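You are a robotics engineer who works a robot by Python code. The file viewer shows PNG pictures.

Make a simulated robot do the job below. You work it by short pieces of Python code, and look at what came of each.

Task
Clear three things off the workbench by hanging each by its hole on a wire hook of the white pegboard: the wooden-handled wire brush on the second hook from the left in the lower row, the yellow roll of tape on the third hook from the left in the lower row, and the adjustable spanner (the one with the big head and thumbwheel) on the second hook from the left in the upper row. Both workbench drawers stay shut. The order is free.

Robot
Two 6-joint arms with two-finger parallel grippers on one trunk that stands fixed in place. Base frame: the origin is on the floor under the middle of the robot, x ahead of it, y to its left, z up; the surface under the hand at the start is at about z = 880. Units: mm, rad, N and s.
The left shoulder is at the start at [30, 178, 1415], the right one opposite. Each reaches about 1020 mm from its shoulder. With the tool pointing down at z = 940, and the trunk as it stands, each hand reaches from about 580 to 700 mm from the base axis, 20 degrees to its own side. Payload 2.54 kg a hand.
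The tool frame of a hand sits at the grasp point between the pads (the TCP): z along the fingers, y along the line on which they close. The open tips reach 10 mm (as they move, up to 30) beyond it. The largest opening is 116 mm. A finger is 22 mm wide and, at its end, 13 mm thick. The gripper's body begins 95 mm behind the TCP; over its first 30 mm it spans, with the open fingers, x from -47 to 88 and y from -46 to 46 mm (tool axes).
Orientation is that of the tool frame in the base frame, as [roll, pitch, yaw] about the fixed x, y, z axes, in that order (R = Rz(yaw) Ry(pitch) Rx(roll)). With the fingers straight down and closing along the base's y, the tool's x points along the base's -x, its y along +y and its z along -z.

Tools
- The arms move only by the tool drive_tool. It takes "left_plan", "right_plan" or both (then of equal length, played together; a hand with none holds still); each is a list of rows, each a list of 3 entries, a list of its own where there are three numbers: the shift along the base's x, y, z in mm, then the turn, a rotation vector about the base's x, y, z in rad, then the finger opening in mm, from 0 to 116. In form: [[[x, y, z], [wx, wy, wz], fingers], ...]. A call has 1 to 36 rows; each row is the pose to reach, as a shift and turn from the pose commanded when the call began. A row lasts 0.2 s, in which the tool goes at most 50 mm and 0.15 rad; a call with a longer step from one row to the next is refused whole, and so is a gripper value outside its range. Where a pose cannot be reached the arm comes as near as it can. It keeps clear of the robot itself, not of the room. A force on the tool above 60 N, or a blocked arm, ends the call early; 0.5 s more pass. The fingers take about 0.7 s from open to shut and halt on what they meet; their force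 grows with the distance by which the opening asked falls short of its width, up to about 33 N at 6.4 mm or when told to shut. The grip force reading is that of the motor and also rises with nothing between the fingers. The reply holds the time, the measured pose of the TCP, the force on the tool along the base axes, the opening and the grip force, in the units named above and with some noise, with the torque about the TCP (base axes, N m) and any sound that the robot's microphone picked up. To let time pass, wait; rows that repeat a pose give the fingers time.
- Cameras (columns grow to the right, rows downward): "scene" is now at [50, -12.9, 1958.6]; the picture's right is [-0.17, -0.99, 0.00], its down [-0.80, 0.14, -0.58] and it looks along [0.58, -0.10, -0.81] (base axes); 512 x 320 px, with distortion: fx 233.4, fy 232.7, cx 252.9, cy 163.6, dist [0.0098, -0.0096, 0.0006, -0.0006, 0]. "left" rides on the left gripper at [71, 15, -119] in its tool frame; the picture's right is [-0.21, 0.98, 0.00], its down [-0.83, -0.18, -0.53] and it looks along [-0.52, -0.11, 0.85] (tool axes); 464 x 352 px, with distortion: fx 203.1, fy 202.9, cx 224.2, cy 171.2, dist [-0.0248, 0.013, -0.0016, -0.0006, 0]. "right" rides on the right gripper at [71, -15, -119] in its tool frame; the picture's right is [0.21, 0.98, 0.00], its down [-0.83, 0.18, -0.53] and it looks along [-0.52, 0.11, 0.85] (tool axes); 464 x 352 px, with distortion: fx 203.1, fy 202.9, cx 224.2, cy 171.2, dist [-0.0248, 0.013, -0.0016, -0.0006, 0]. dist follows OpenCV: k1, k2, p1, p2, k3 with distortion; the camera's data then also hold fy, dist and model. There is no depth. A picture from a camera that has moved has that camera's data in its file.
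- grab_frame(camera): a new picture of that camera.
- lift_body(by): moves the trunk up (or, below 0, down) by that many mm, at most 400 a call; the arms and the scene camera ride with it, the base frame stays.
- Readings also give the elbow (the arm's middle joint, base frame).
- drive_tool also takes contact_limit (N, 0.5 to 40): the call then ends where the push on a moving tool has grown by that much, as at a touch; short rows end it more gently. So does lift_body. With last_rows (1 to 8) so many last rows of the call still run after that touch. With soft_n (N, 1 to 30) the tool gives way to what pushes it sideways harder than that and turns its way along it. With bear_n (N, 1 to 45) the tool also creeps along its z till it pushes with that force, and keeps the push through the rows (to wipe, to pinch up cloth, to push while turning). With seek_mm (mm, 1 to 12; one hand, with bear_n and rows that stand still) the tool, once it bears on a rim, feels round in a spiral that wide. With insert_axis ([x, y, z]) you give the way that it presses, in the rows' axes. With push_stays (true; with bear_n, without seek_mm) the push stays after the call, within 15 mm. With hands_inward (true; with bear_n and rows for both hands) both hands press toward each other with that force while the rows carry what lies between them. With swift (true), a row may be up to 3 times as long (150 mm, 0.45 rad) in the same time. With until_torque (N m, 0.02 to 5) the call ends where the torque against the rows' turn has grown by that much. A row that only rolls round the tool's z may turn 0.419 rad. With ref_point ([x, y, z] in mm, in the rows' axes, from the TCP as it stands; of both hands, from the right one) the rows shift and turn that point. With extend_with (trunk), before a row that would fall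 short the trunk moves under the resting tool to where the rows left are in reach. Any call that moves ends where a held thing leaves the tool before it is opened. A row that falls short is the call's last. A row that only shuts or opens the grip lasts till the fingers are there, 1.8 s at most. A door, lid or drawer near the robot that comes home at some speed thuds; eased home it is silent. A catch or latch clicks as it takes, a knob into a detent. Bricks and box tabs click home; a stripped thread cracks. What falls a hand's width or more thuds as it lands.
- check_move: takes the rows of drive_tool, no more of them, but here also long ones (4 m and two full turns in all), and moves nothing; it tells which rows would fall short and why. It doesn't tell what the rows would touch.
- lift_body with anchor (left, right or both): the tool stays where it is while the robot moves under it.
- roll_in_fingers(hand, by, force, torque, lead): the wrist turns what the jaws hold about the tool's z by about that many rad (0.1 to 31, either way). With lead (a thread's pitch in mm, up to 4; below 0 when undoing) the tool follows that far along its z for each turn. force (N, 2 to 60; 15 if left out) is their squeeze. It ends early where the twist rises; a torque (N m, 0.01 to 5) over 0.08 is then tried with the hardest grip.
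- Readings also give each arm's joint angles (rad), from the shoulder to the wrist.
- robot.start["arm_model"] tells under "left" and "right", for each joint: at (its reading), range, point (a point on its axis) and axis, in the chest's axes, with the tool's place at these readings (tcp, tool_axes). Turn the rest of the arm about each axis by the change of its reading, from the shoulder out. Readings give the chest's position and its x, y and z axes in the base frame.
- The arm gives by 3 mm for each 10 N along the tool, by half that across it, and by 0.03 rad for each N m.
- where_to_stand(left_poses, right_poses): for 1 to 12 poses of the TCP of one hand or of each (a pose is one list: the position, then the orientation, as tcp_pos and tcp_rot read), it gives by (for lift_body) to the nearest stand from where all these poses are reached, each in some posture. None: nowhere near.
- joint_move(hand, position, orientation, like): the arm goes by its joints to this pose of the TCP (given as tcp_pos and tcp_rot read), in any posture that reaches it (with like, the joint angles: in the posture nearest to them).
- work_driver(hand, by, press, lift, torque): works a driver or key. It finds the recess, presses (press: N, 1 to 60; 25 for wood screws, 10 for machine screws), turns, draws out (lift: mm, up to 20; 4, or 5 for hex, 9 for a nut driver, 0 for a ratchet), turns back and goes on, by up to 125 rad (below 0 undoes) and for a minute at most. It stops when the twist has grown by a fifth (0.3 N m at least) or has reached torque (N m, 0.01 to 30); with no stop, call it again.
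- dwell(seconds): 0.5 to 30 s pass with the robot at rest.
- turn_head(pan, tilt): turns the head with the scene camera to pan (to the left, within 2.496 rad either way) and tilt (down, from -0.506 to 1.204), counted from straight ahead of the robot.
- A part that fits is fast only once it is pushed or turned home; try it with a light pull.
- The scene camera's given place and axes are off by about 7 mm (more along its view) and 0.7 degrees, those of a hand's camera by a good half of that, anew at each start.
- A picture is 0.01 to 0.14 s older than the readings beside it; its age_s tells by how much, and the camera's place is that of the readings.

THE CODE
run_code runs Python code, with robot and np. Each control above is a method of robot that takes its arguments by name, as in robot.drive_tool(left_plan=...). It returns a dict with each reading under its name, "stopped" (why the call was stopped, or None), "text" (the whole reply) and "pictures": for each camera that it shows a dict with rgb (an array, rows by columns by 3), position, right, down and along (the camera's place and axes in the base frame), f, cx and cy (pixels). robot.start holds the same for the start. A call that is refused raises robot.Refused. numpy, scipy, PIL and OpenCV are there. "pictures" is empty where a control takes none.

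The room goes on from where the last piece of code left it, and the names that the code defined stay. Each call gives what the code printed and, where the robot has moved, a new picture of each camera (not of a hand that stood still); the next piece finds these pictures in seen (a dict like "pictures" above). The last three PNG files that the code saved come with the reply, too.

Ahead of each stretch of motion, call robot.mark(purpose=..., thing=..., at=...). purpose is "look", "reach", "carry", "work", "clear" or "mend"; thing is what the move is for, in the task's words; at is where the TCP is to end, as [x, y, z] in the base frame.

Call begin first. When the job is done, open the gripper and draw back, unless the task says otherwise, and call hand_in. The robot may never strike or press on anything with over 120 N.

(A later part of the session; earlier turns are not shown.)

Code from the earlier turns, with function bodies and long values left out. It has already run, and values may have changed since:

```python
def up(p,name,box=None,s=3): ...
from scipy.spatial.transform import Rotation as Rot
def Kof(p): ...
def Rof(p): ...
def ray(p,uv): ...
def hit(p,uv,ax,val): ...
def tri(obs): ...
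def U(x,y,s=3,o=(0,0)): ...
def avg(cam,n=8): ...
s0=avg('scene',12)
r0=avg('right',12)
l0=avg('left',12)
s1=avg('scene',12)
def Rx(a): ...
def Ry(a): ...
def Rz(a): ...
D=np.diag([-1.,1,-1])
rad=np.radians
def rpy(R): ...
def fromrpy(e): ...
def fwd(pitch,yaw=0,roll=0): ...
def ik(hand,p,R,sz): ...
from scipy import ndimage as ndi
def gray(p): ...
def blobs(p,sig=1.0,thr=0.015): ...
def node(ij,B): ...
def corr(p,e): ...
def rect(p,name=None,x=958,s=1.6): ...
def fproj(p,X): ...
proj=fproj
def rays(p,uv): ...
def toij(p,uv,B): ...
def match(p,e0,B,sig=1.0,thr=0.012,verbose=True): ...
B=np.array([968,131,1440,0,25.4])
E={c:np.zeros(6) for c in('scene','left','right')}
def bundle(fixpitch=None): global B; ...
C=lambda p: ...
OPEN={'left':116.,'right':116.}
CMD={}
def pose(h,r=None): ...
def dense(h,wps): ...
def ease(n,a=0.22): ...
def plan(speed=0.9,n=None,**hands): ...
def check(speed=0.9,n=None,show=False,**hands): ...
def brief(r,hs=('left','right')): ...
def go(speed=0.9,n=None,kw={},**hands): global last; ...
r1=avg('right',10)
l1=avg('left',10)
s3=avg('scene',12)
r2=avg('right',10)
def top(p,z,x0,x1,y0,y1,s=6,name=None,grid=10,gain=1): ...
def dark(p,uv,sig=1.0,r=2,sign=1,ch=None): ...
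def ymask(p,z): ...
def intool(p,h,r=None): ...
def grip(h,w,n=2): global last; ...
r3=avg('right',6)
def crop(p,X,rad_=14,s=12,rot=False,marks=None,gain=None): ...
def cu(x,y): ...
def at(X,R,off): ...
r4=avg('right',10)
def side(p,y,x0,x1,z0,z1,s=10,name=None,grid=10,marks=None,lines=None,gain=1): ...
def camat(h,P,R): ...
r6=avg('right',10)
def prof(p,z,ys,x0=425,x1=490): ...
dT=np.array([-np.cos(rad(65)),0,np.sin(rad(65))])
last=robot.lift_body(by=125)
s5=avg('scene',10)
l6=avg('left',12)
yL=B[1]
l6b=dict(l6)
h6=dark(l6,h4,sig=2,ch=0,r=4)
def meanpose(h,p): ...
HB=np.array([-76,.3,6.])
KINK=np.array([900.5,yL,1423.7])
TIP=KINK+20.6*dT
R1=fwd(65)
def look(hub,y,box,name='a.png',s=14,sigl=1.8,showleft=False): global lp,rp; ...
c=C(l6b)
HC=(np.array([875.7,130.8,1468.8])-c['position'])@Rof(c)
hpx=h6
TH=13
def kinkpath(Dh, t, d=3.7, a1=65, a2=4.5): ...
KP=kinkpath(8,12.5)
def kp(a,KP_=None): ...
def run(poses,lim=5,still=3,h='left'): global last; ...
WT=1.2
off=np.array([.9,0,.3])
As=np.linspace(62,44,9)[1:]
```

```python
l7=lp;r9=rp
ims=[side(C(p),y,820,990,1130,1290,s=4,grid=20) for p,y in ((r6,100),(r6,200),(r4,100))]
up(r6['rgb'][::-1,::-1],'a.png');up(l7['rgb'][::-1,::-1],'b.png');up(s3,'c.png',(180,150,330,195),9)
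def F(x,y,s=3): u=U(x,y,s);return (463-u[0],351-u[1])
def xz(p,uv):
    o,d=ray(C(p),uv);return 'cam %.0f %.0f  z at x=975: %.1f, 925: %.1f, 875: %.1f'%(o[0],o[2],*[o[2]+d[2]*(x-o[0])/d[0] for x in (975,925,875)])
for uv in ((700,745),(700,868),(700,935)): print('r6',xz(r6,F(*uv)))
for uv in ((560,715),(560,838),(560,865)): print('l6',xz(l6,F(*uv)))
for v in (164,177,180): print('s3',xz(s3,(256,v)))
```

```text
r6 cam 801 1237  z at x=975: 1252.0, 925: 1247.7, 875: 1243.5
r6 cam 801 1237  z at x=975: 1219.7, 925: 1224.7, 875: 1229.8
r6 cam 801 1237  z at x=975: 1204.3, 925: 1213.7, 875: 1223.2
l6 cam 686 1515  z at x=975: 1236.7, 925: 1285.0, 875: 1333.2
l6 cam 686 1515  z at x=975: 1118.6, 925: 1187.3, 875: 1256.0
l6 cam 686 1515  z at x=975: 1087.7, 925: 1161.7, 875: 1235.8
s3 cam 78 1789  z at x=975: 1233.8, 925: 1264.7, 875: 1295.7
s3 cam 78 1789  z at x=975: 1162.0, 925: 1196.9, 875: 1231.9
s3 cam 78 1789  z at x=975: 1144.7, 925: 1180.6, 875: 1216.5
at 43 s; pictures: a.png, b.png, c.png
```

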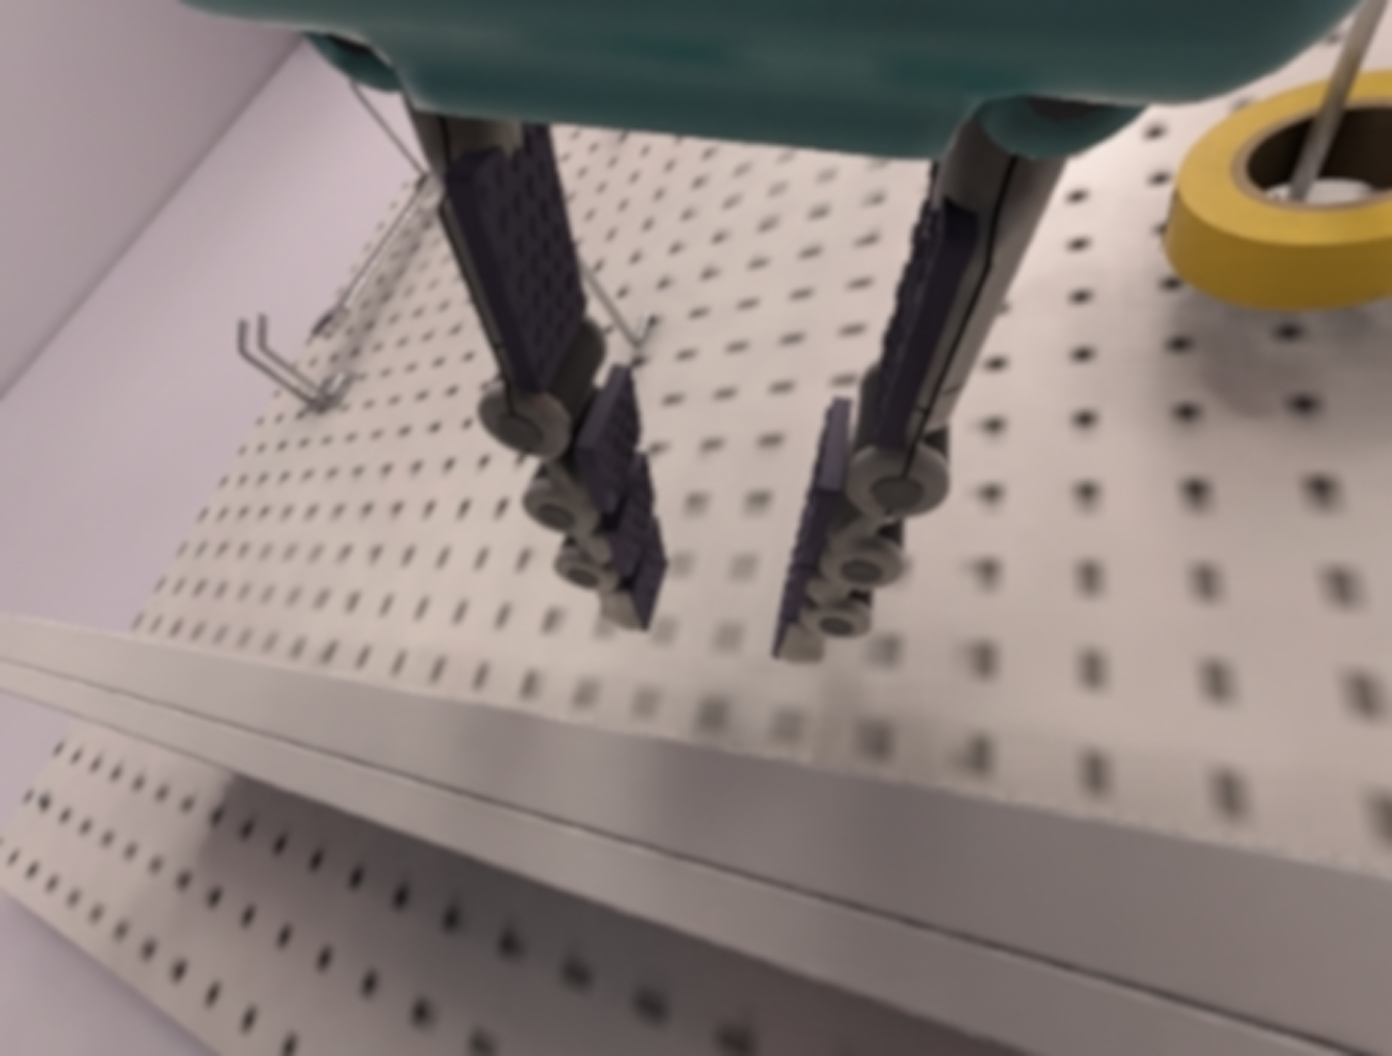

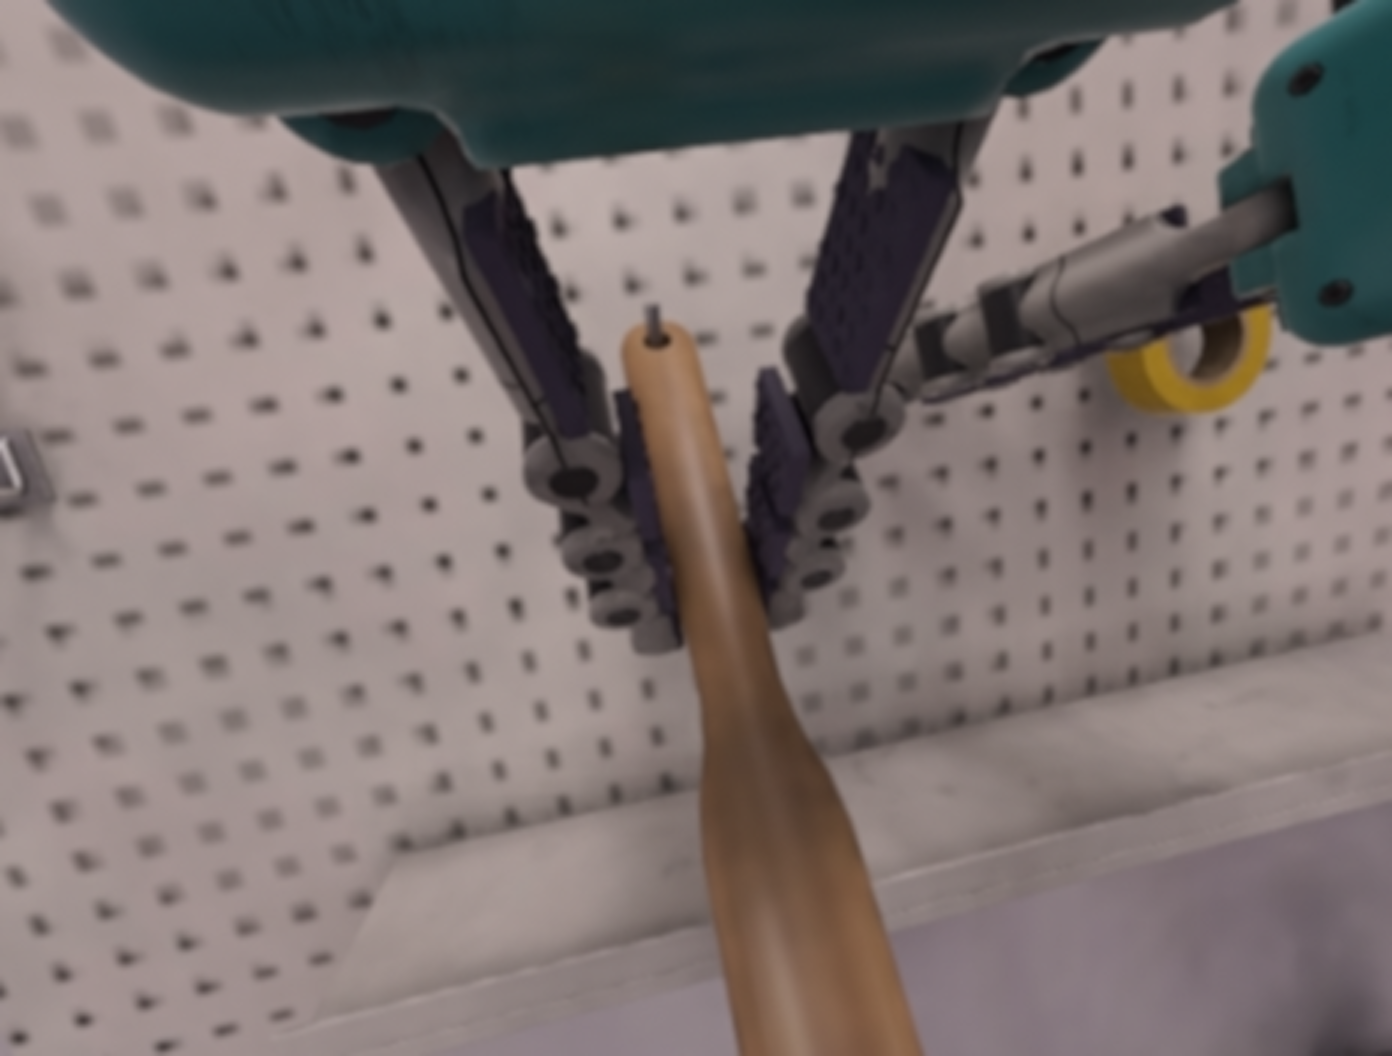

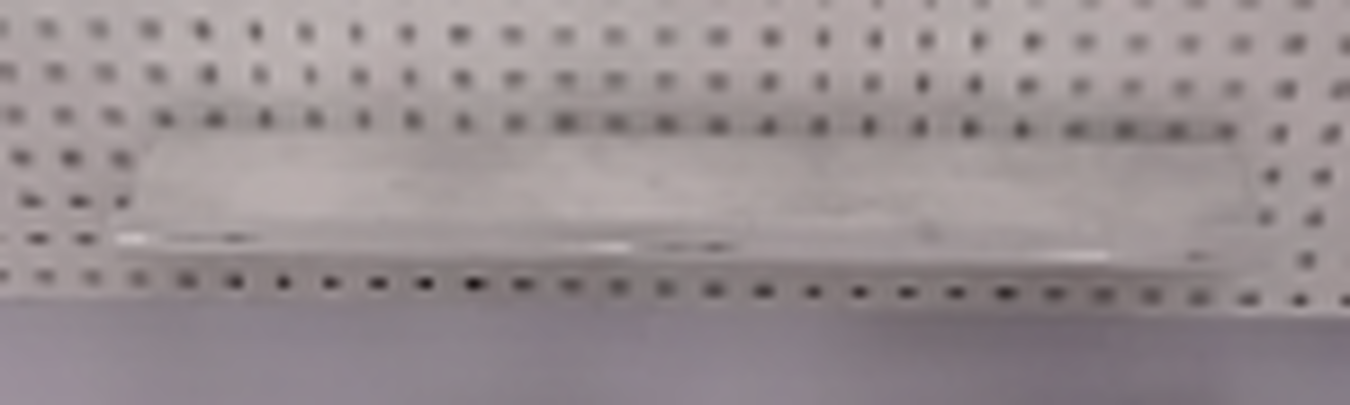

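```python
off=np.array([.7,.2,.3])
As=np.linspace(44,24,11)[1:]
run([(at(KINK+kp(a)+off+fwd(a)[:,2]*.6,fwd(a),HB),fwd(a)) for a in As])
Hv=look(HB,yL,(870,935,1385,1455),s=12);print('target',KINK+kp(24))
up(rp['rgb'][::-1,::-1],'b.png')
```

```text
t 45.3 stopped None chest [6.5, 0.7, 1337.3]
left [867.0, 132.7, 1357.1] [3.138, 1.147, 3.139] F [-1.2, -0.2, -3.1] T [0.06, -0.13, 0.04] w 19.9 g 32.6 q [-0.075, 0.677, 0.0, 2.059, -0.166, 0.426, 0.182]
  ! left joints allow a turn about the tool's z of: [3.142, -2.793]
contact force in tool axes [ 2.225 -0.202 -0.313]
n 167 off [-0.007  0.033] rms 0.46 e [-1.804  2.536 -0.124] [ 0.038  0.118 -0.139]
n 125 off [-0.025  0.049] rms 0.43 e [ 1.436 -0.687  1.032] [-0.198 -0.317  0.282]
hole by arm [ 903.722  132.926 1423.91 ] cmd [ 905.186  134.045 1424.101] pitch 24.28157408627558
hole by left cam [ 905.769  133.185 1424.226] hole px [244.083 238.333] ref [244.133 237.783]
target [ 903.937  133.845 1424.045]
at 45 s; pictures: scene, left, a.png, b.png
```

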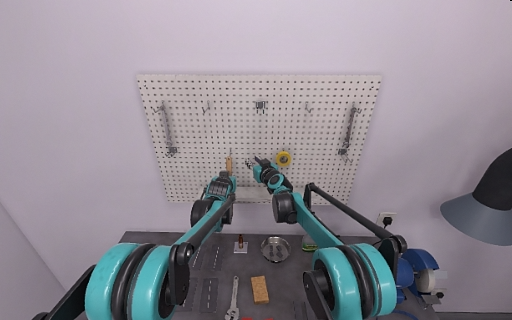

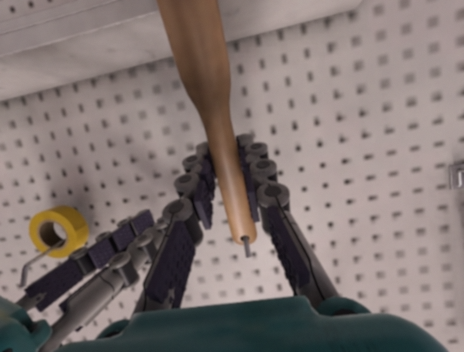

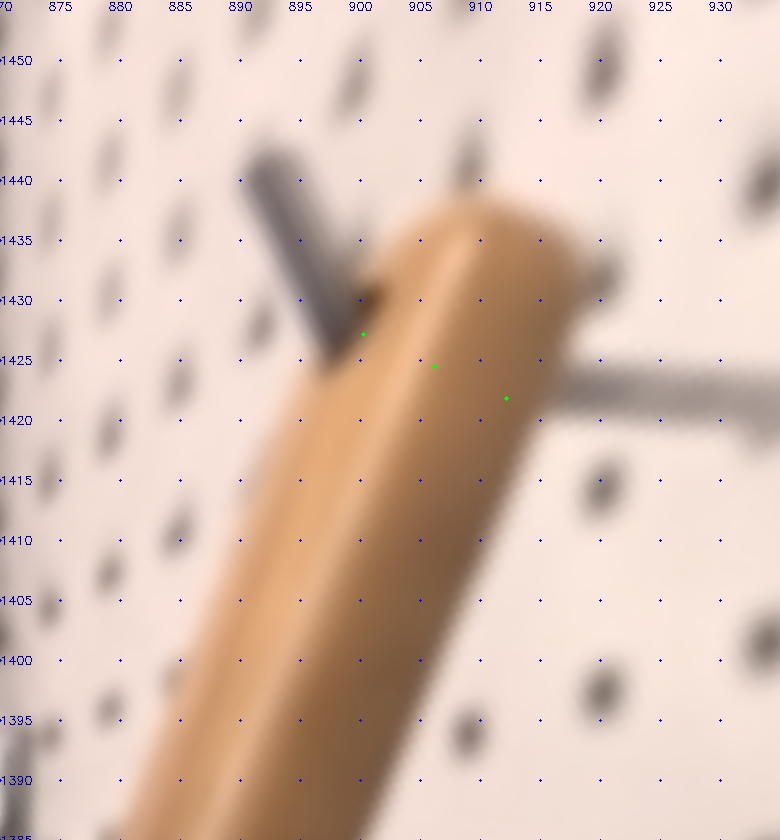

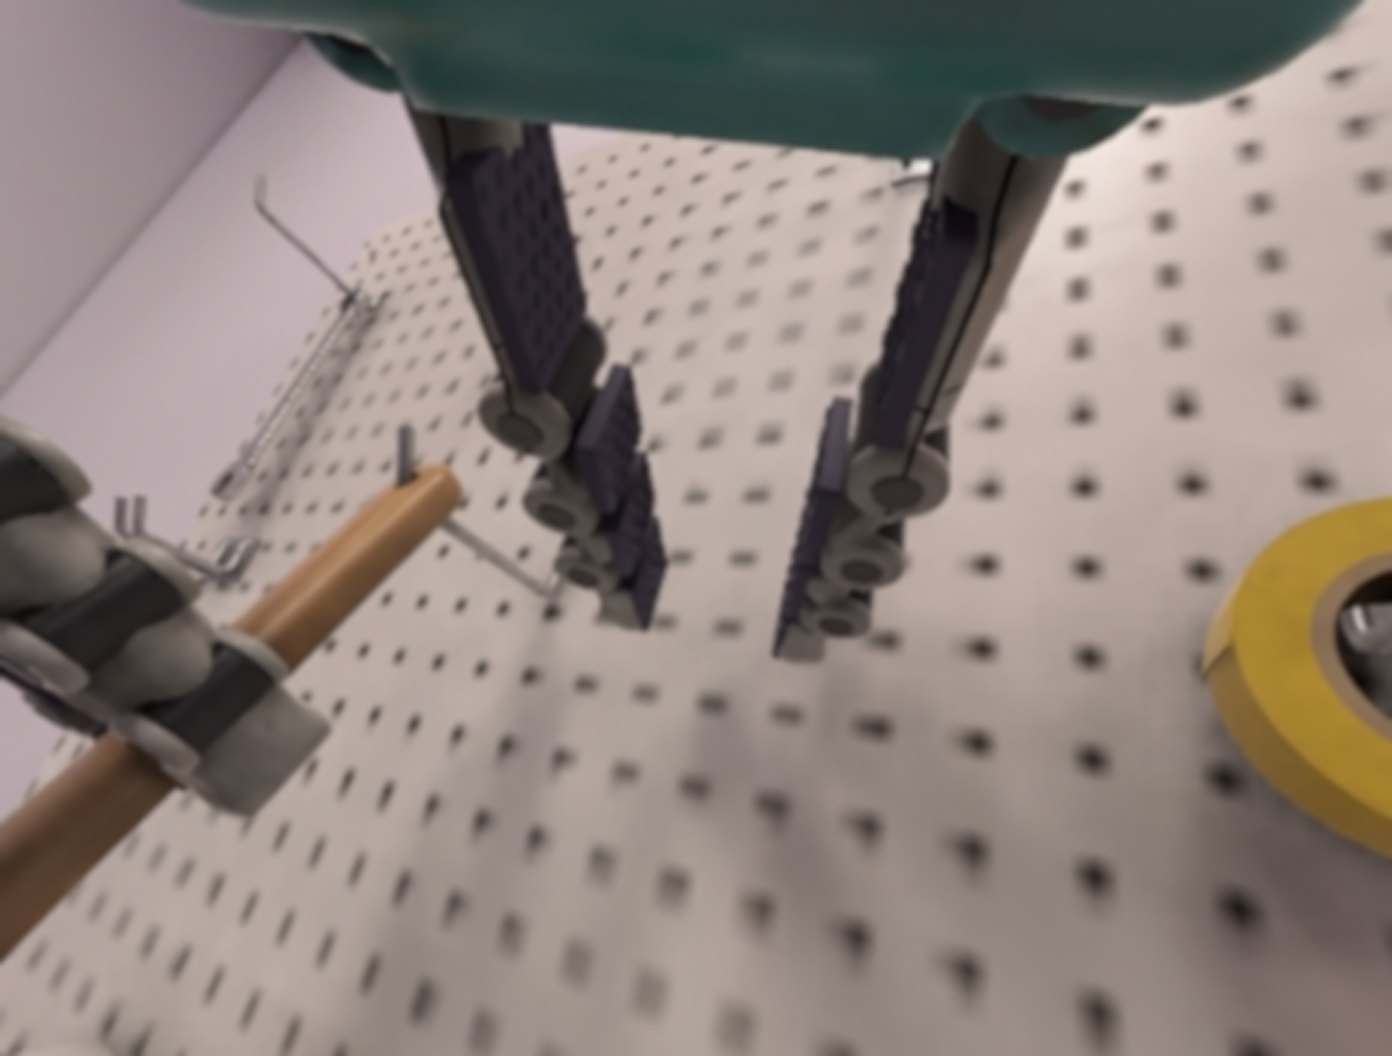

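```python
pts_=[(906,1423.3,23),(907.5,1422.8,22),(909,1422.5,21.2),(910.5,1422.3,20.6),(911,1422.2,20)]
run([(at([x,yL+.4,z],fwd(a),HB),fwd(a)) for x,z,a in pts_],lim=4)
Hv=look(HB,yL,(870,935,1385,1455),s=12)
up(lp['rgb'][::-1,::-1],'b.png')
```

```text
t 46.9 stopped stopped in row 6 (left hand): the force on the tool changed by as much as was asked; the commanded pose now lies on the row's line, as far along as the tool got chest [6.8, 0.6, 1337.4]
left [873.7, 133.1, 1354.8] [3.138, 1.208, 3.138] F [1.2, -1.0, -0.3] T [0.0, -0.05, -0.01] w 19.9 g 32.8 q [-0.073, 0.703, 0.0, 2.096, -0.195, 0.368, 0.208]
  ! left joints allow a turn about the tool's z of: [3.142, -2.793]
  ! stopped in row 6 (left hand): the force on the tool changed by as much as was asked; the commanded pose now lies on the row's line, as far along as the tool got
contact force in tool axes [-1.269 -0.999  0.802]
n 159 off [-0.039 -0.045] rms 0.46 e [-0.87   4.388 -0.214] [ 0.052  0.156 -0.029]
n 121 off [-0.016  0.06 ] rms 0.44 e [ 1.283 -0.931  1.058] [-0.218 -0.299  0.285]
hole by arm [ 906.281  133.305 1423.724] cmd [ 906.281  133.305 1423.724] pitch 20.786557986888166
hole by left cam [ 908.795  133.268 1423.427] hole px [244.133 238.683] ref [244.133 237.783]
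at 47 s; pictures: scene, left, a.png, b.png
```

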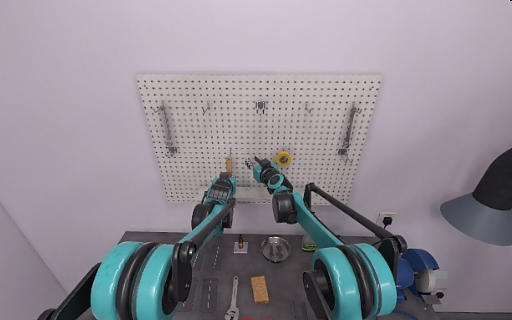

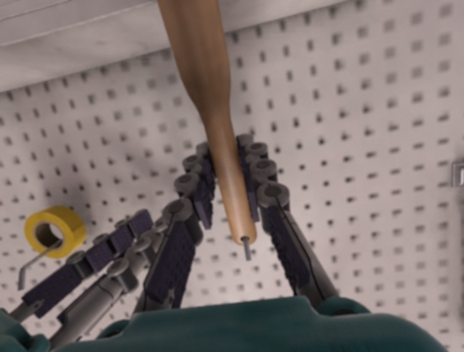

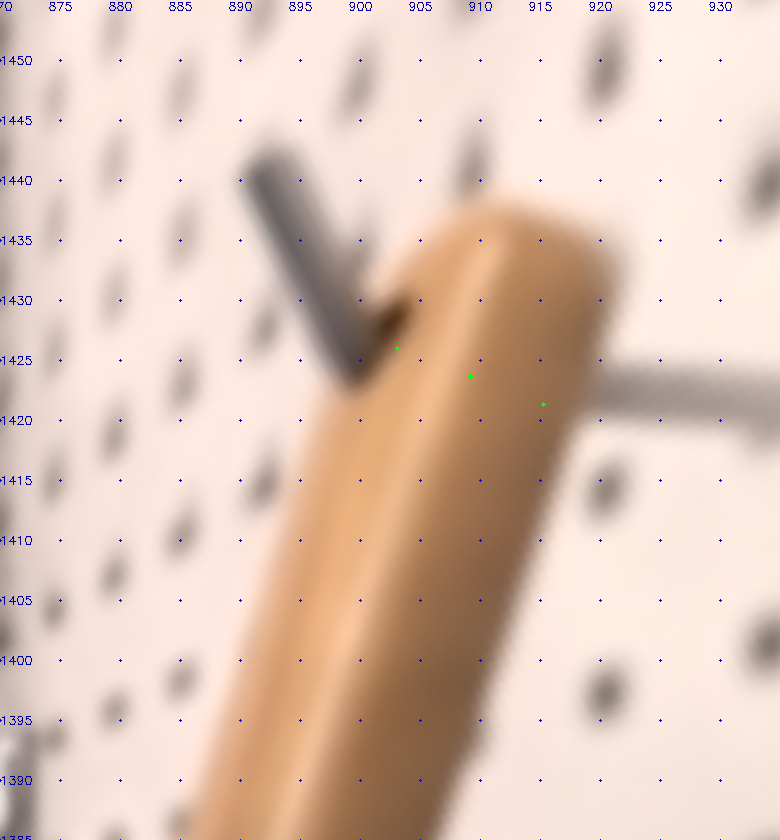

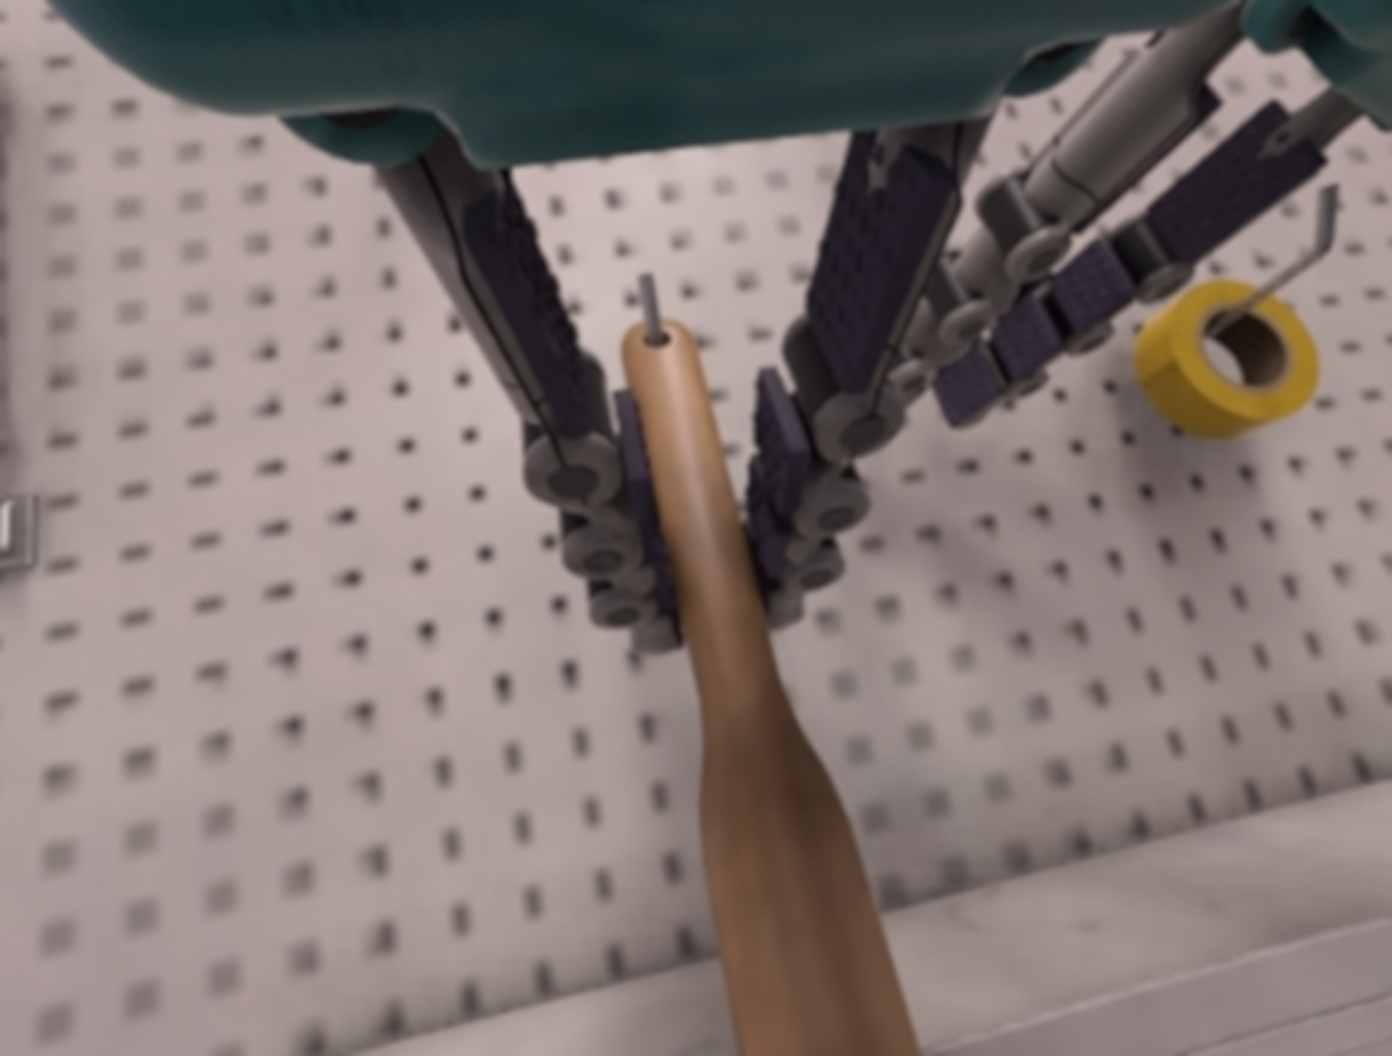

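```python
P,R=CMD['left'];H=P+R@HB
poses=[]
for i in range(1,9):
    Rn=Ry(rad(-.6*i))@R;poses.append((H+[min(1,.3*i),0,-.06*i]-Rn@HB,Rn))
run(poses,lim=2.5,still=2)
Hv=look(HB,yL,(870,935,1385,1455),s=12)
```

```text
t 48.0 stopped stopped in row 3 (left hand): the force on the tool changed by as much as was asked; the commanded pose now lies on the row's line, as far along as the tool got chest [5.9, 1.0, 1338.3]
left [873.7, 132.9, 1354.7] [3.139, 1.216, 3.141] F [-1.8, 0.2, -0.8] T [0.04, -0.11, 0.02] w 19.9 g 32.8 q [-0.075, 0.705, 0.0, 2.103, -0.204, 0.36, 0.216]
  ! left joints allow a turn about the tool's z of: [3.142, -2.793]
  ! stopped in row 3 (left hand): the force on the tool changed by as much as was asked; the commanded pose now lies on the row's line, as far along as the tool got
contact force in tool axes [ 0.25   0.204 -1.826]
n 162 off [-0.005  0.011] rms 0.48 e [-1.583  3.119 -0.379] [0.053 0.087 0.023]
n 120 off [-0.016  0.057] rms 0.43 e [ 1.219 -0.747  0.964] [-0.194 -0.29   0.284]
hole by arm [ 905.728  133.197 1423.882] cmd [ 905.728  133.197 1423.882] pitch 20.328260771219906
hole by left cam [ 908.212  133.131 1423.624] hole px [244.033 238.383] ref [244.133 237.783]
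at 48 s; pictures: scene, a.png
```

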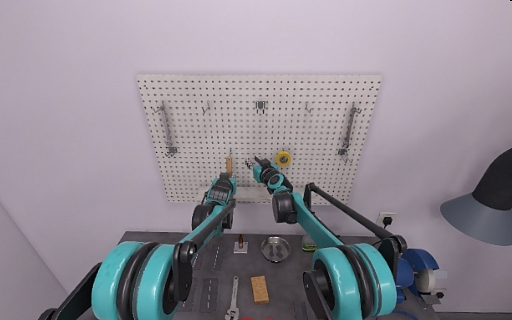

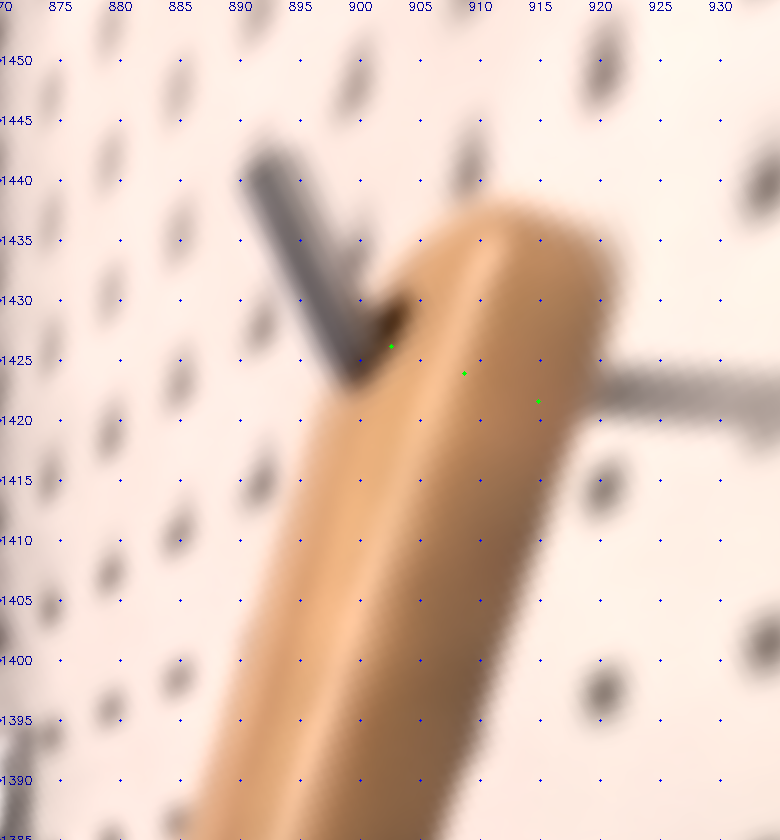

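```python
P,R=CMD['left'];H=P+R@HB
poses=[]
for i in range(1,7):
    Rn=Ry(rad(-.5*i))@R;poses.append((H+[.3*i,0,-.08*i]-Rn@HB,Rn))
run(poses,lim=5,still=3)
Hv=look(HB,yL,(870,935,1385,1455),s=12)
```

```text
t 49.5 stopped stopped in row 5 (left hand): the force on the tool changed by as much as was asked; the commanded pose now lies on the row's line, as far along as the tool got chest [5.9, 1.3, 1338.3]
left [874.6, 133.0, 1353.8] [-3.137, 1.247, -3.134] F [-1.4, 1.5, -1.2] T [-0.04, -0.05, 0.01] w 19.9 g 33.0 q [-0.077, 0.712, 0.0, 2.124, -0.232, 0.33, 0.246]
  ! left joints allow a turn about the tool's z of: [3.142, -2.793]
  ! stopped in row 5 (left hand): the force on the tool changed by as much as was asked; the commanded pose now lies on the row's line, as far along as the tool got
contact force in tool axes [ 0.442  1.505 -1.323]
n 171 off [0.023 0.032] rms 0.48 e [-2.47   2.669 -0.666] [0.039 0.11  0.033]
n 122 off [-0.012  0.062] rms 0.43 e [ 1.207 -0.915  1.08 ] [-0.21  -0.286  0.279]
hole by arm [ 904.467  133.499 1423.941] cmd [ 904.467  133.499 1423.941] pitch 18.551960154981497
hole by left cam [ 906.371  133.16  1424.143] hole px [243.733 236.783] ref [244.133 237.783]
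at 50 s; pictures: scene, a.png
```

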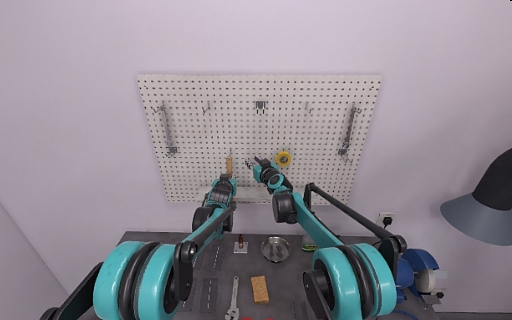

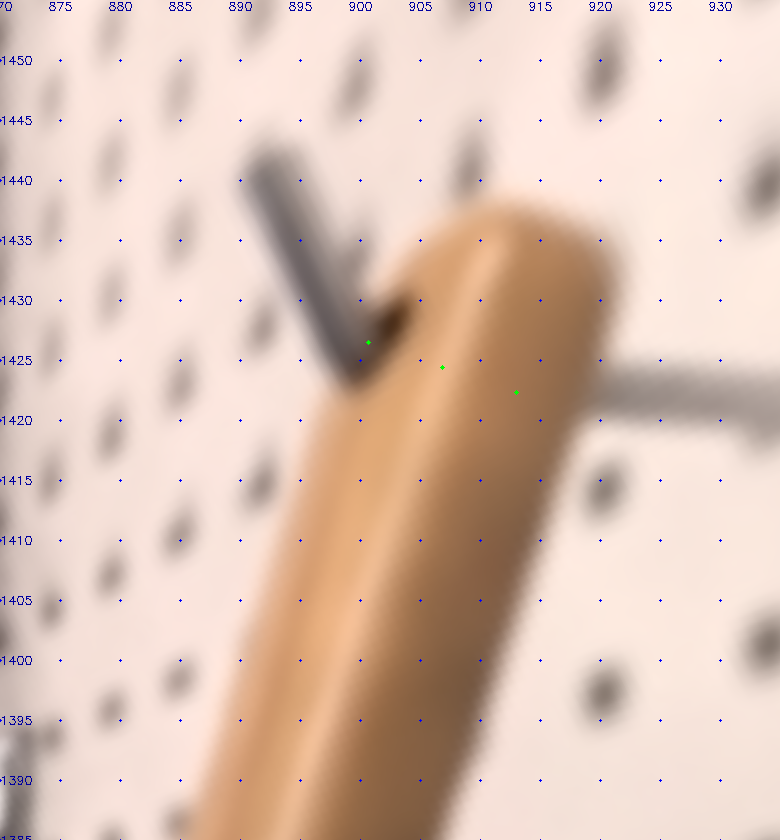

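```python
P,R=CMD['left']
robot.mark(purpose='clear',thing='wooden-handled wire brush',at=[790,131,1365])
last=robot.drive_tool(left_plan=[[[0,0,0],[0,0,0],w] for w in (18,24,34,46)]);OPEN['left']=46.;brief(last,['left'])
rp=avg('right',8);match(rp,E['right'],B,sig=2.2);side(C(rp),yL,870,935,1385,1455,s=12,name='a.png',grid=5,gain=1.3)
r2['e']=E['right'];r3['e']=E['right']
top(C(r2),887,520,740,50,170,name='b.png',s=5)
print('span hole',*tri([(C(p),dark(p,proj(C(p),[723,109,887])[0] if p is not r2 else U(1079,624),sig=.6 if p is not r2 else 1.5,r=1,ch=0)) for p in (s0,s1,s3,r2)]))
for p in (s0,s3,l1,r1,r0,l0):
    o=[]
    for x in (615,640,665,700):
        ys=np.arange(85,135,.1);v=0
        for dx in range(-8,9,2):
            uv=proj(C(p),np.c_[np.full(len(ys),x+dx),ys,np.full(len(ys),888)]);v=v+ndi.map_coordinates(gray(p),[uv[:,1],uv[:,0]],order=1)
        m=v>(v.max()+v.min())/2;o.append(ys[m].mean())
    print(np.array(o))
```

```text
t 50.8 stopped None chest [6.1, 1.0, 1338.3]
left [875.1, 132.9, 1354.1] [-3.134, 1.264, -3.133] F [0.1, 0.6, -0.5] T [-0.01, 0.01, 0.01] w 46.0 g 0.0 q [-0.077, 0.716, 0.0, 2.136, -0.244, 0.312, 0.258]
  ! left joints allow a turn about the tool's z of: [3.142, -2.793]
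n 120 off [-0.014  0.056] rms 0.43 e [ 1.245 -0.776  1.034] [-0.2   -0.297  0.281]
span hole [722.544 108.071 890.701] [array([ 0.1, -0. ]), array([-0.1, -0.2]), array([0.1, 0. ]), array([ 0.2, -0.6])]
[109.05 108.3  108.45 109.15]
[109.    108.737 108.2   108.95 ]
[107.65 107.25 107.4  108.7 ]
[109.6  109.6  109.35 108.85]
[109.5  109.9  109.9  109.55]
[107.5  107.55 108.5  108.05]
at 51 s; pictures: scene, left, a.png, b.png
```

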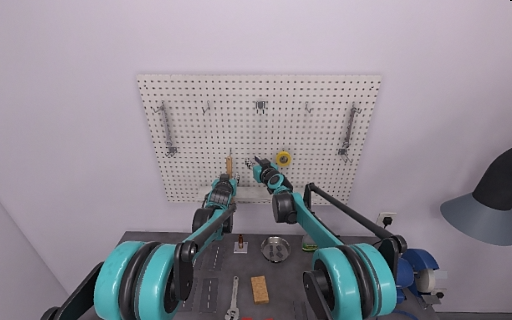

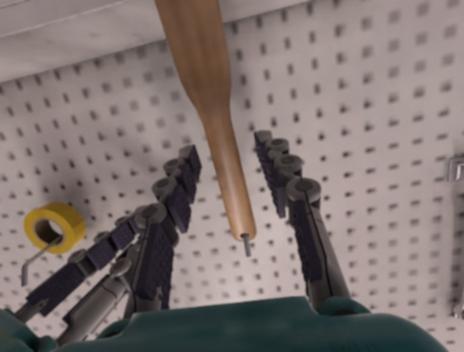

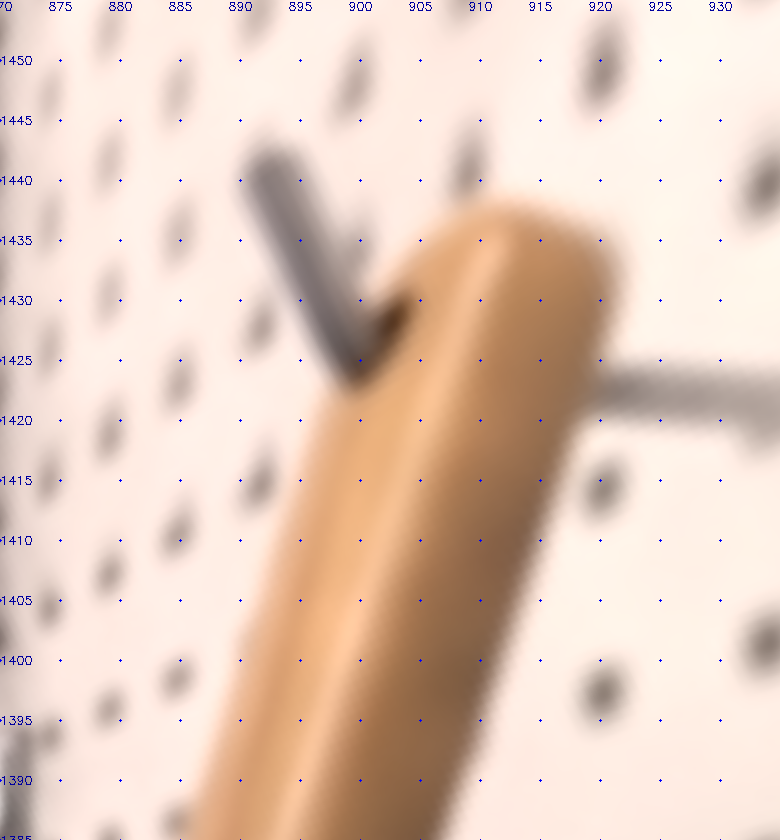

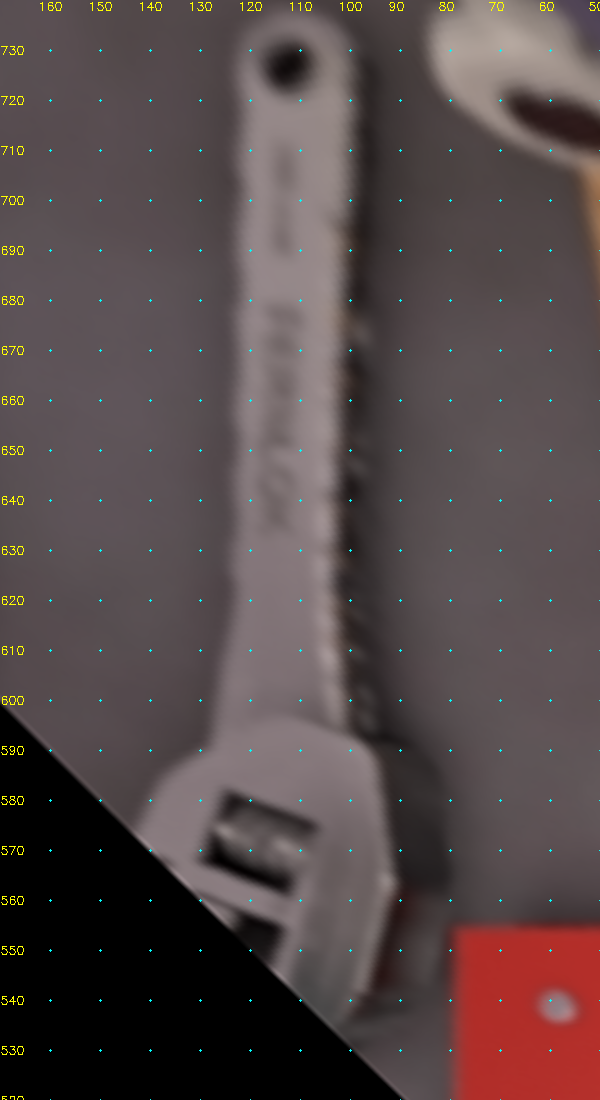

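```python
W=dict(left=[([810,132,1362],fwd(24),46),([685,118,1200],fwd(62),44),([634,109,990],D,42),([632,109,935],D,42)])
check(**W,show=True,speed=.8)
robot.mark(purpose='reach',thing='adjustable spanner',at=[632,109,910])
go(**W,speed=.8)
l8=avg('left',10);ll8=last;l8['e']=E['left'];s7=avg('scene',8);s7['e']=s5['e']
up(l8,'a.png');top(C(l8),888,510,745,50,170,name='b.png',s=5);up(s7,'c.png',(170,90,330,230),7)
```

```text
rows 19 every row is in reach
left [ 870.  133. 1355.] [ -0.075   0.717   2.125  -0.223   0.338   0.237 518.61 ]
left [ 856.  133. 1358.] [ -0.076   0.678   2.134  -0.215   0.352   0.229 508.068]
left [ 834.  133. 1361.] [ -0.079   0.616   2.146  -0.2     0.382   0.216 490.836]
left [ 802.  132. 1361.] [ -0.084   0.533   2.15   -0.176   0.447   0.195 470.153]
left [ 771.  130. 1346.] [ -0.091   0.477   2.154  -0.146   0.559   0.171 455.011]
left [ 747.  127. 1320.] [ -0.096   0.463   2.17   -0.122   0.672   0.155 447.435]
left [ 728.  125. 1291.] [ -0.101   0.475   2.195  -0.102   0.784   0.144 444.133]
left [ 711.  122. 1259.] [ -0.106   0.507   2.227  -0.085   0.897   0.135 444.104]
left [ 695.  120. 1224.] [ -0.109   0.556   2.265  -0.069   1.009   0.129 446.942]
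left [ 681.  117. 1189.] [ -0.111   0.617   2.305  -0.054   1.119   0.124 452.408]
left [ 668.  115. 1154.] [ -0.112   0.692   2.34   -0.04    1.232   0.119 462.494]
left [ 657.  113. 1118.] [ -0.113   0.779   2.372  -0.026   1.343   0.116 475.927]
left [ 648.  111. 1081.] [ -0.113   0.876   2.406  -0.014   1.444   0.114 490.975]
left [ 640.  110. 1044.] [ -0.113   0.973   2.442  -0.006   1.521   0.113 504.94 ]
left [ 635.  109. 1007.] [ -0.114   1.067   2.487  -0.001   1.566   0.114 515.96 ]
left [633. 109. 975.] [ -0.114   1.138   2.533  -0.      1.571   0.114 521.503]
left [632. 109. 953.] [ -0.114   1.19    2.563  -0.      1.571   0.114 526.188]
left [632. 109. 939.] [ -0.114   1.224   2.58   -0.      1.571   0.114 529.891]
left [632. 109. 935.] [ -0.114   1.233   2.583  -0.      1.571   0.114 530.991]
t 55.1 stopped None chest [6.1, 0.9, 1338.3]
left [631.4, 109.7, 934.3] [-3.138, 0.016, 3.139] F [-0.1, -0.1, 0.2] T [0.03, 0.0, 0.01] w 42.7 g 0.2 q [-0.117, 1.211, 0.0, 2.608, -0.002, 1.552, 0.115]
  ! left joints allow a turn about the tool's z of: [2.967, -2.793]
at 55 s; pictures: scene, left, a.png, b.png, c.png
```

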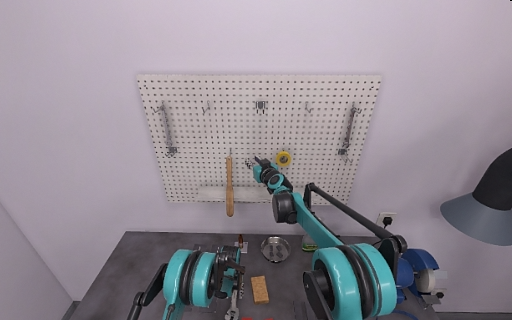

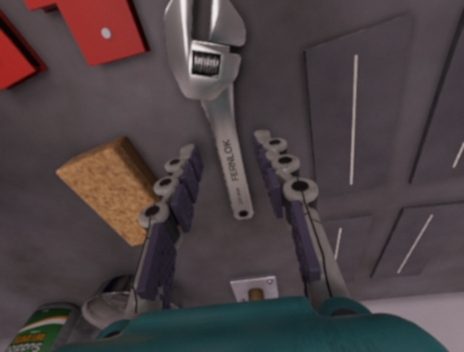

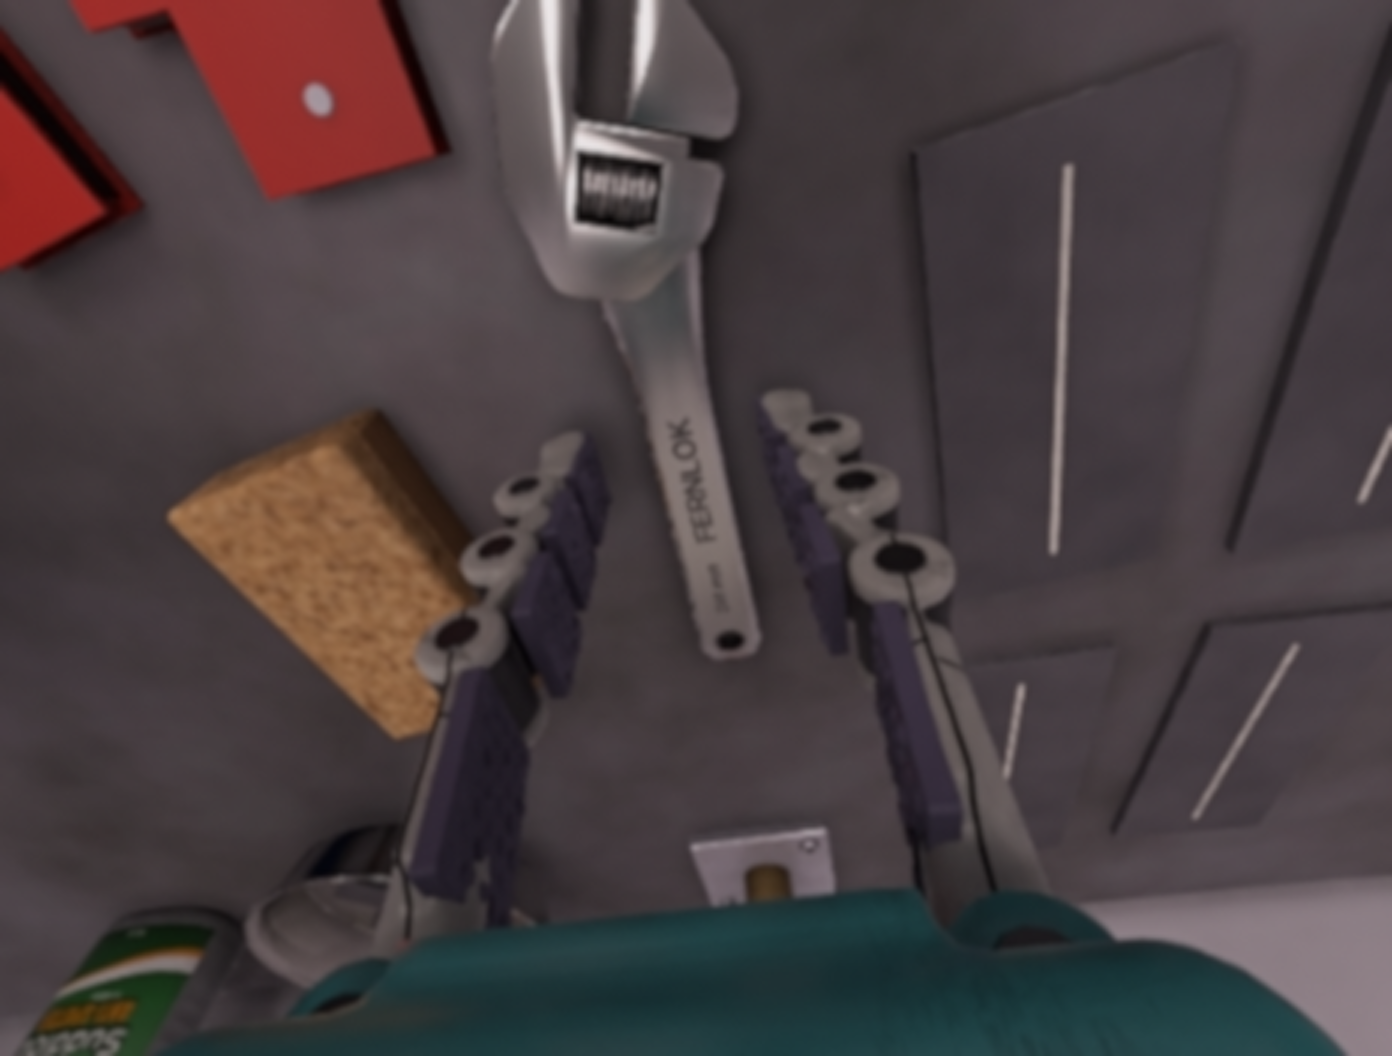

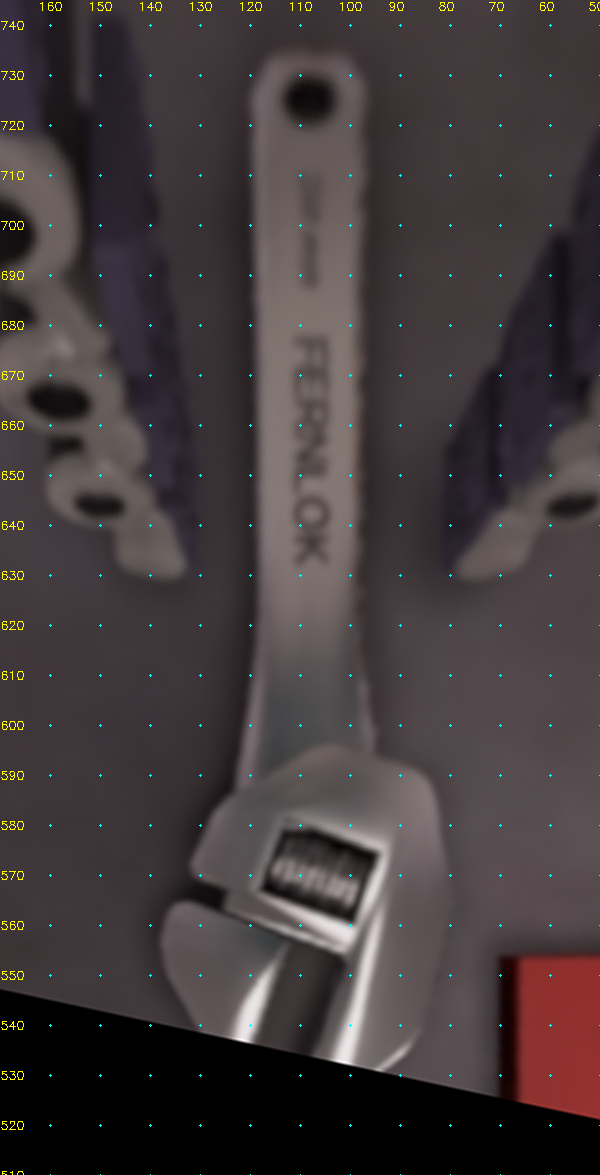

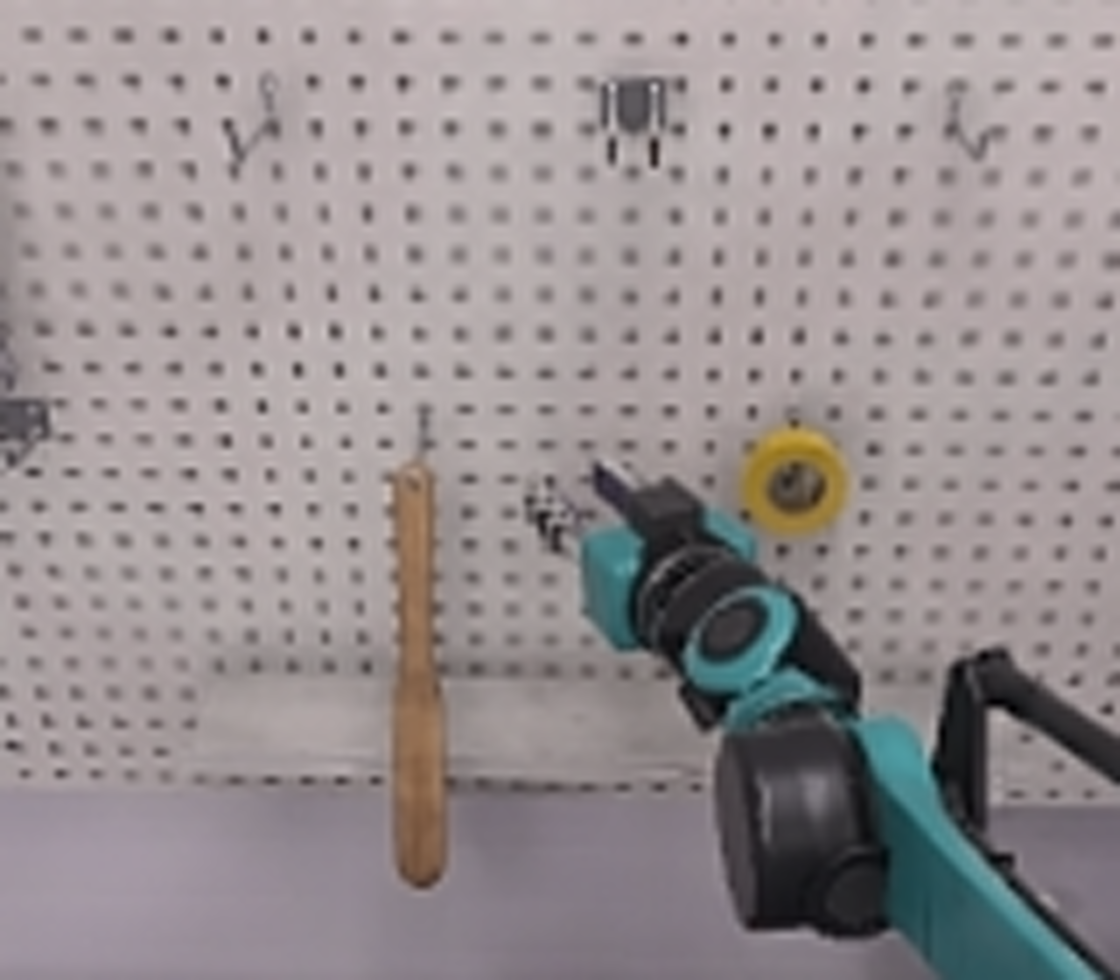

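```python
Rg=Ry(-0.008)@D
go(left=[([632,108.3,908],D,33)],n=8,kw=dict(contact_limit=4))
l9=avg('left',6);l9['e']=E['left'];up(l9,'a.png',(140,60,320,260),5)
```

```text
t 57.4 stopped stopped in row 8 (left hand): the force on the tool changed by as much as was asked; the commanded pose now lies on the row's line, as far along as the tool got chest [6.3, 1.0, 1338.3]
left [633.2, 108.5, 908.5] [-3.138, 0.014, 3.139] F [0.6, -0.2, 0.5] T [-0.02, -0.01, 0.02] w 33.4 g 0.1 q [-0.115, 1.272, 0.0, 2.63, -0.002, 1.553, 0.115]
  ! left joints allow a turn about the tool's z of: [2.967, -2.793]
  ! stopped in row 8 (left hand): the force on the tool changed by as much as was asked; the commanded pose now lies on the row's line, as far along as the tool got
at 57 s; pictures: scene, left, a.png
```

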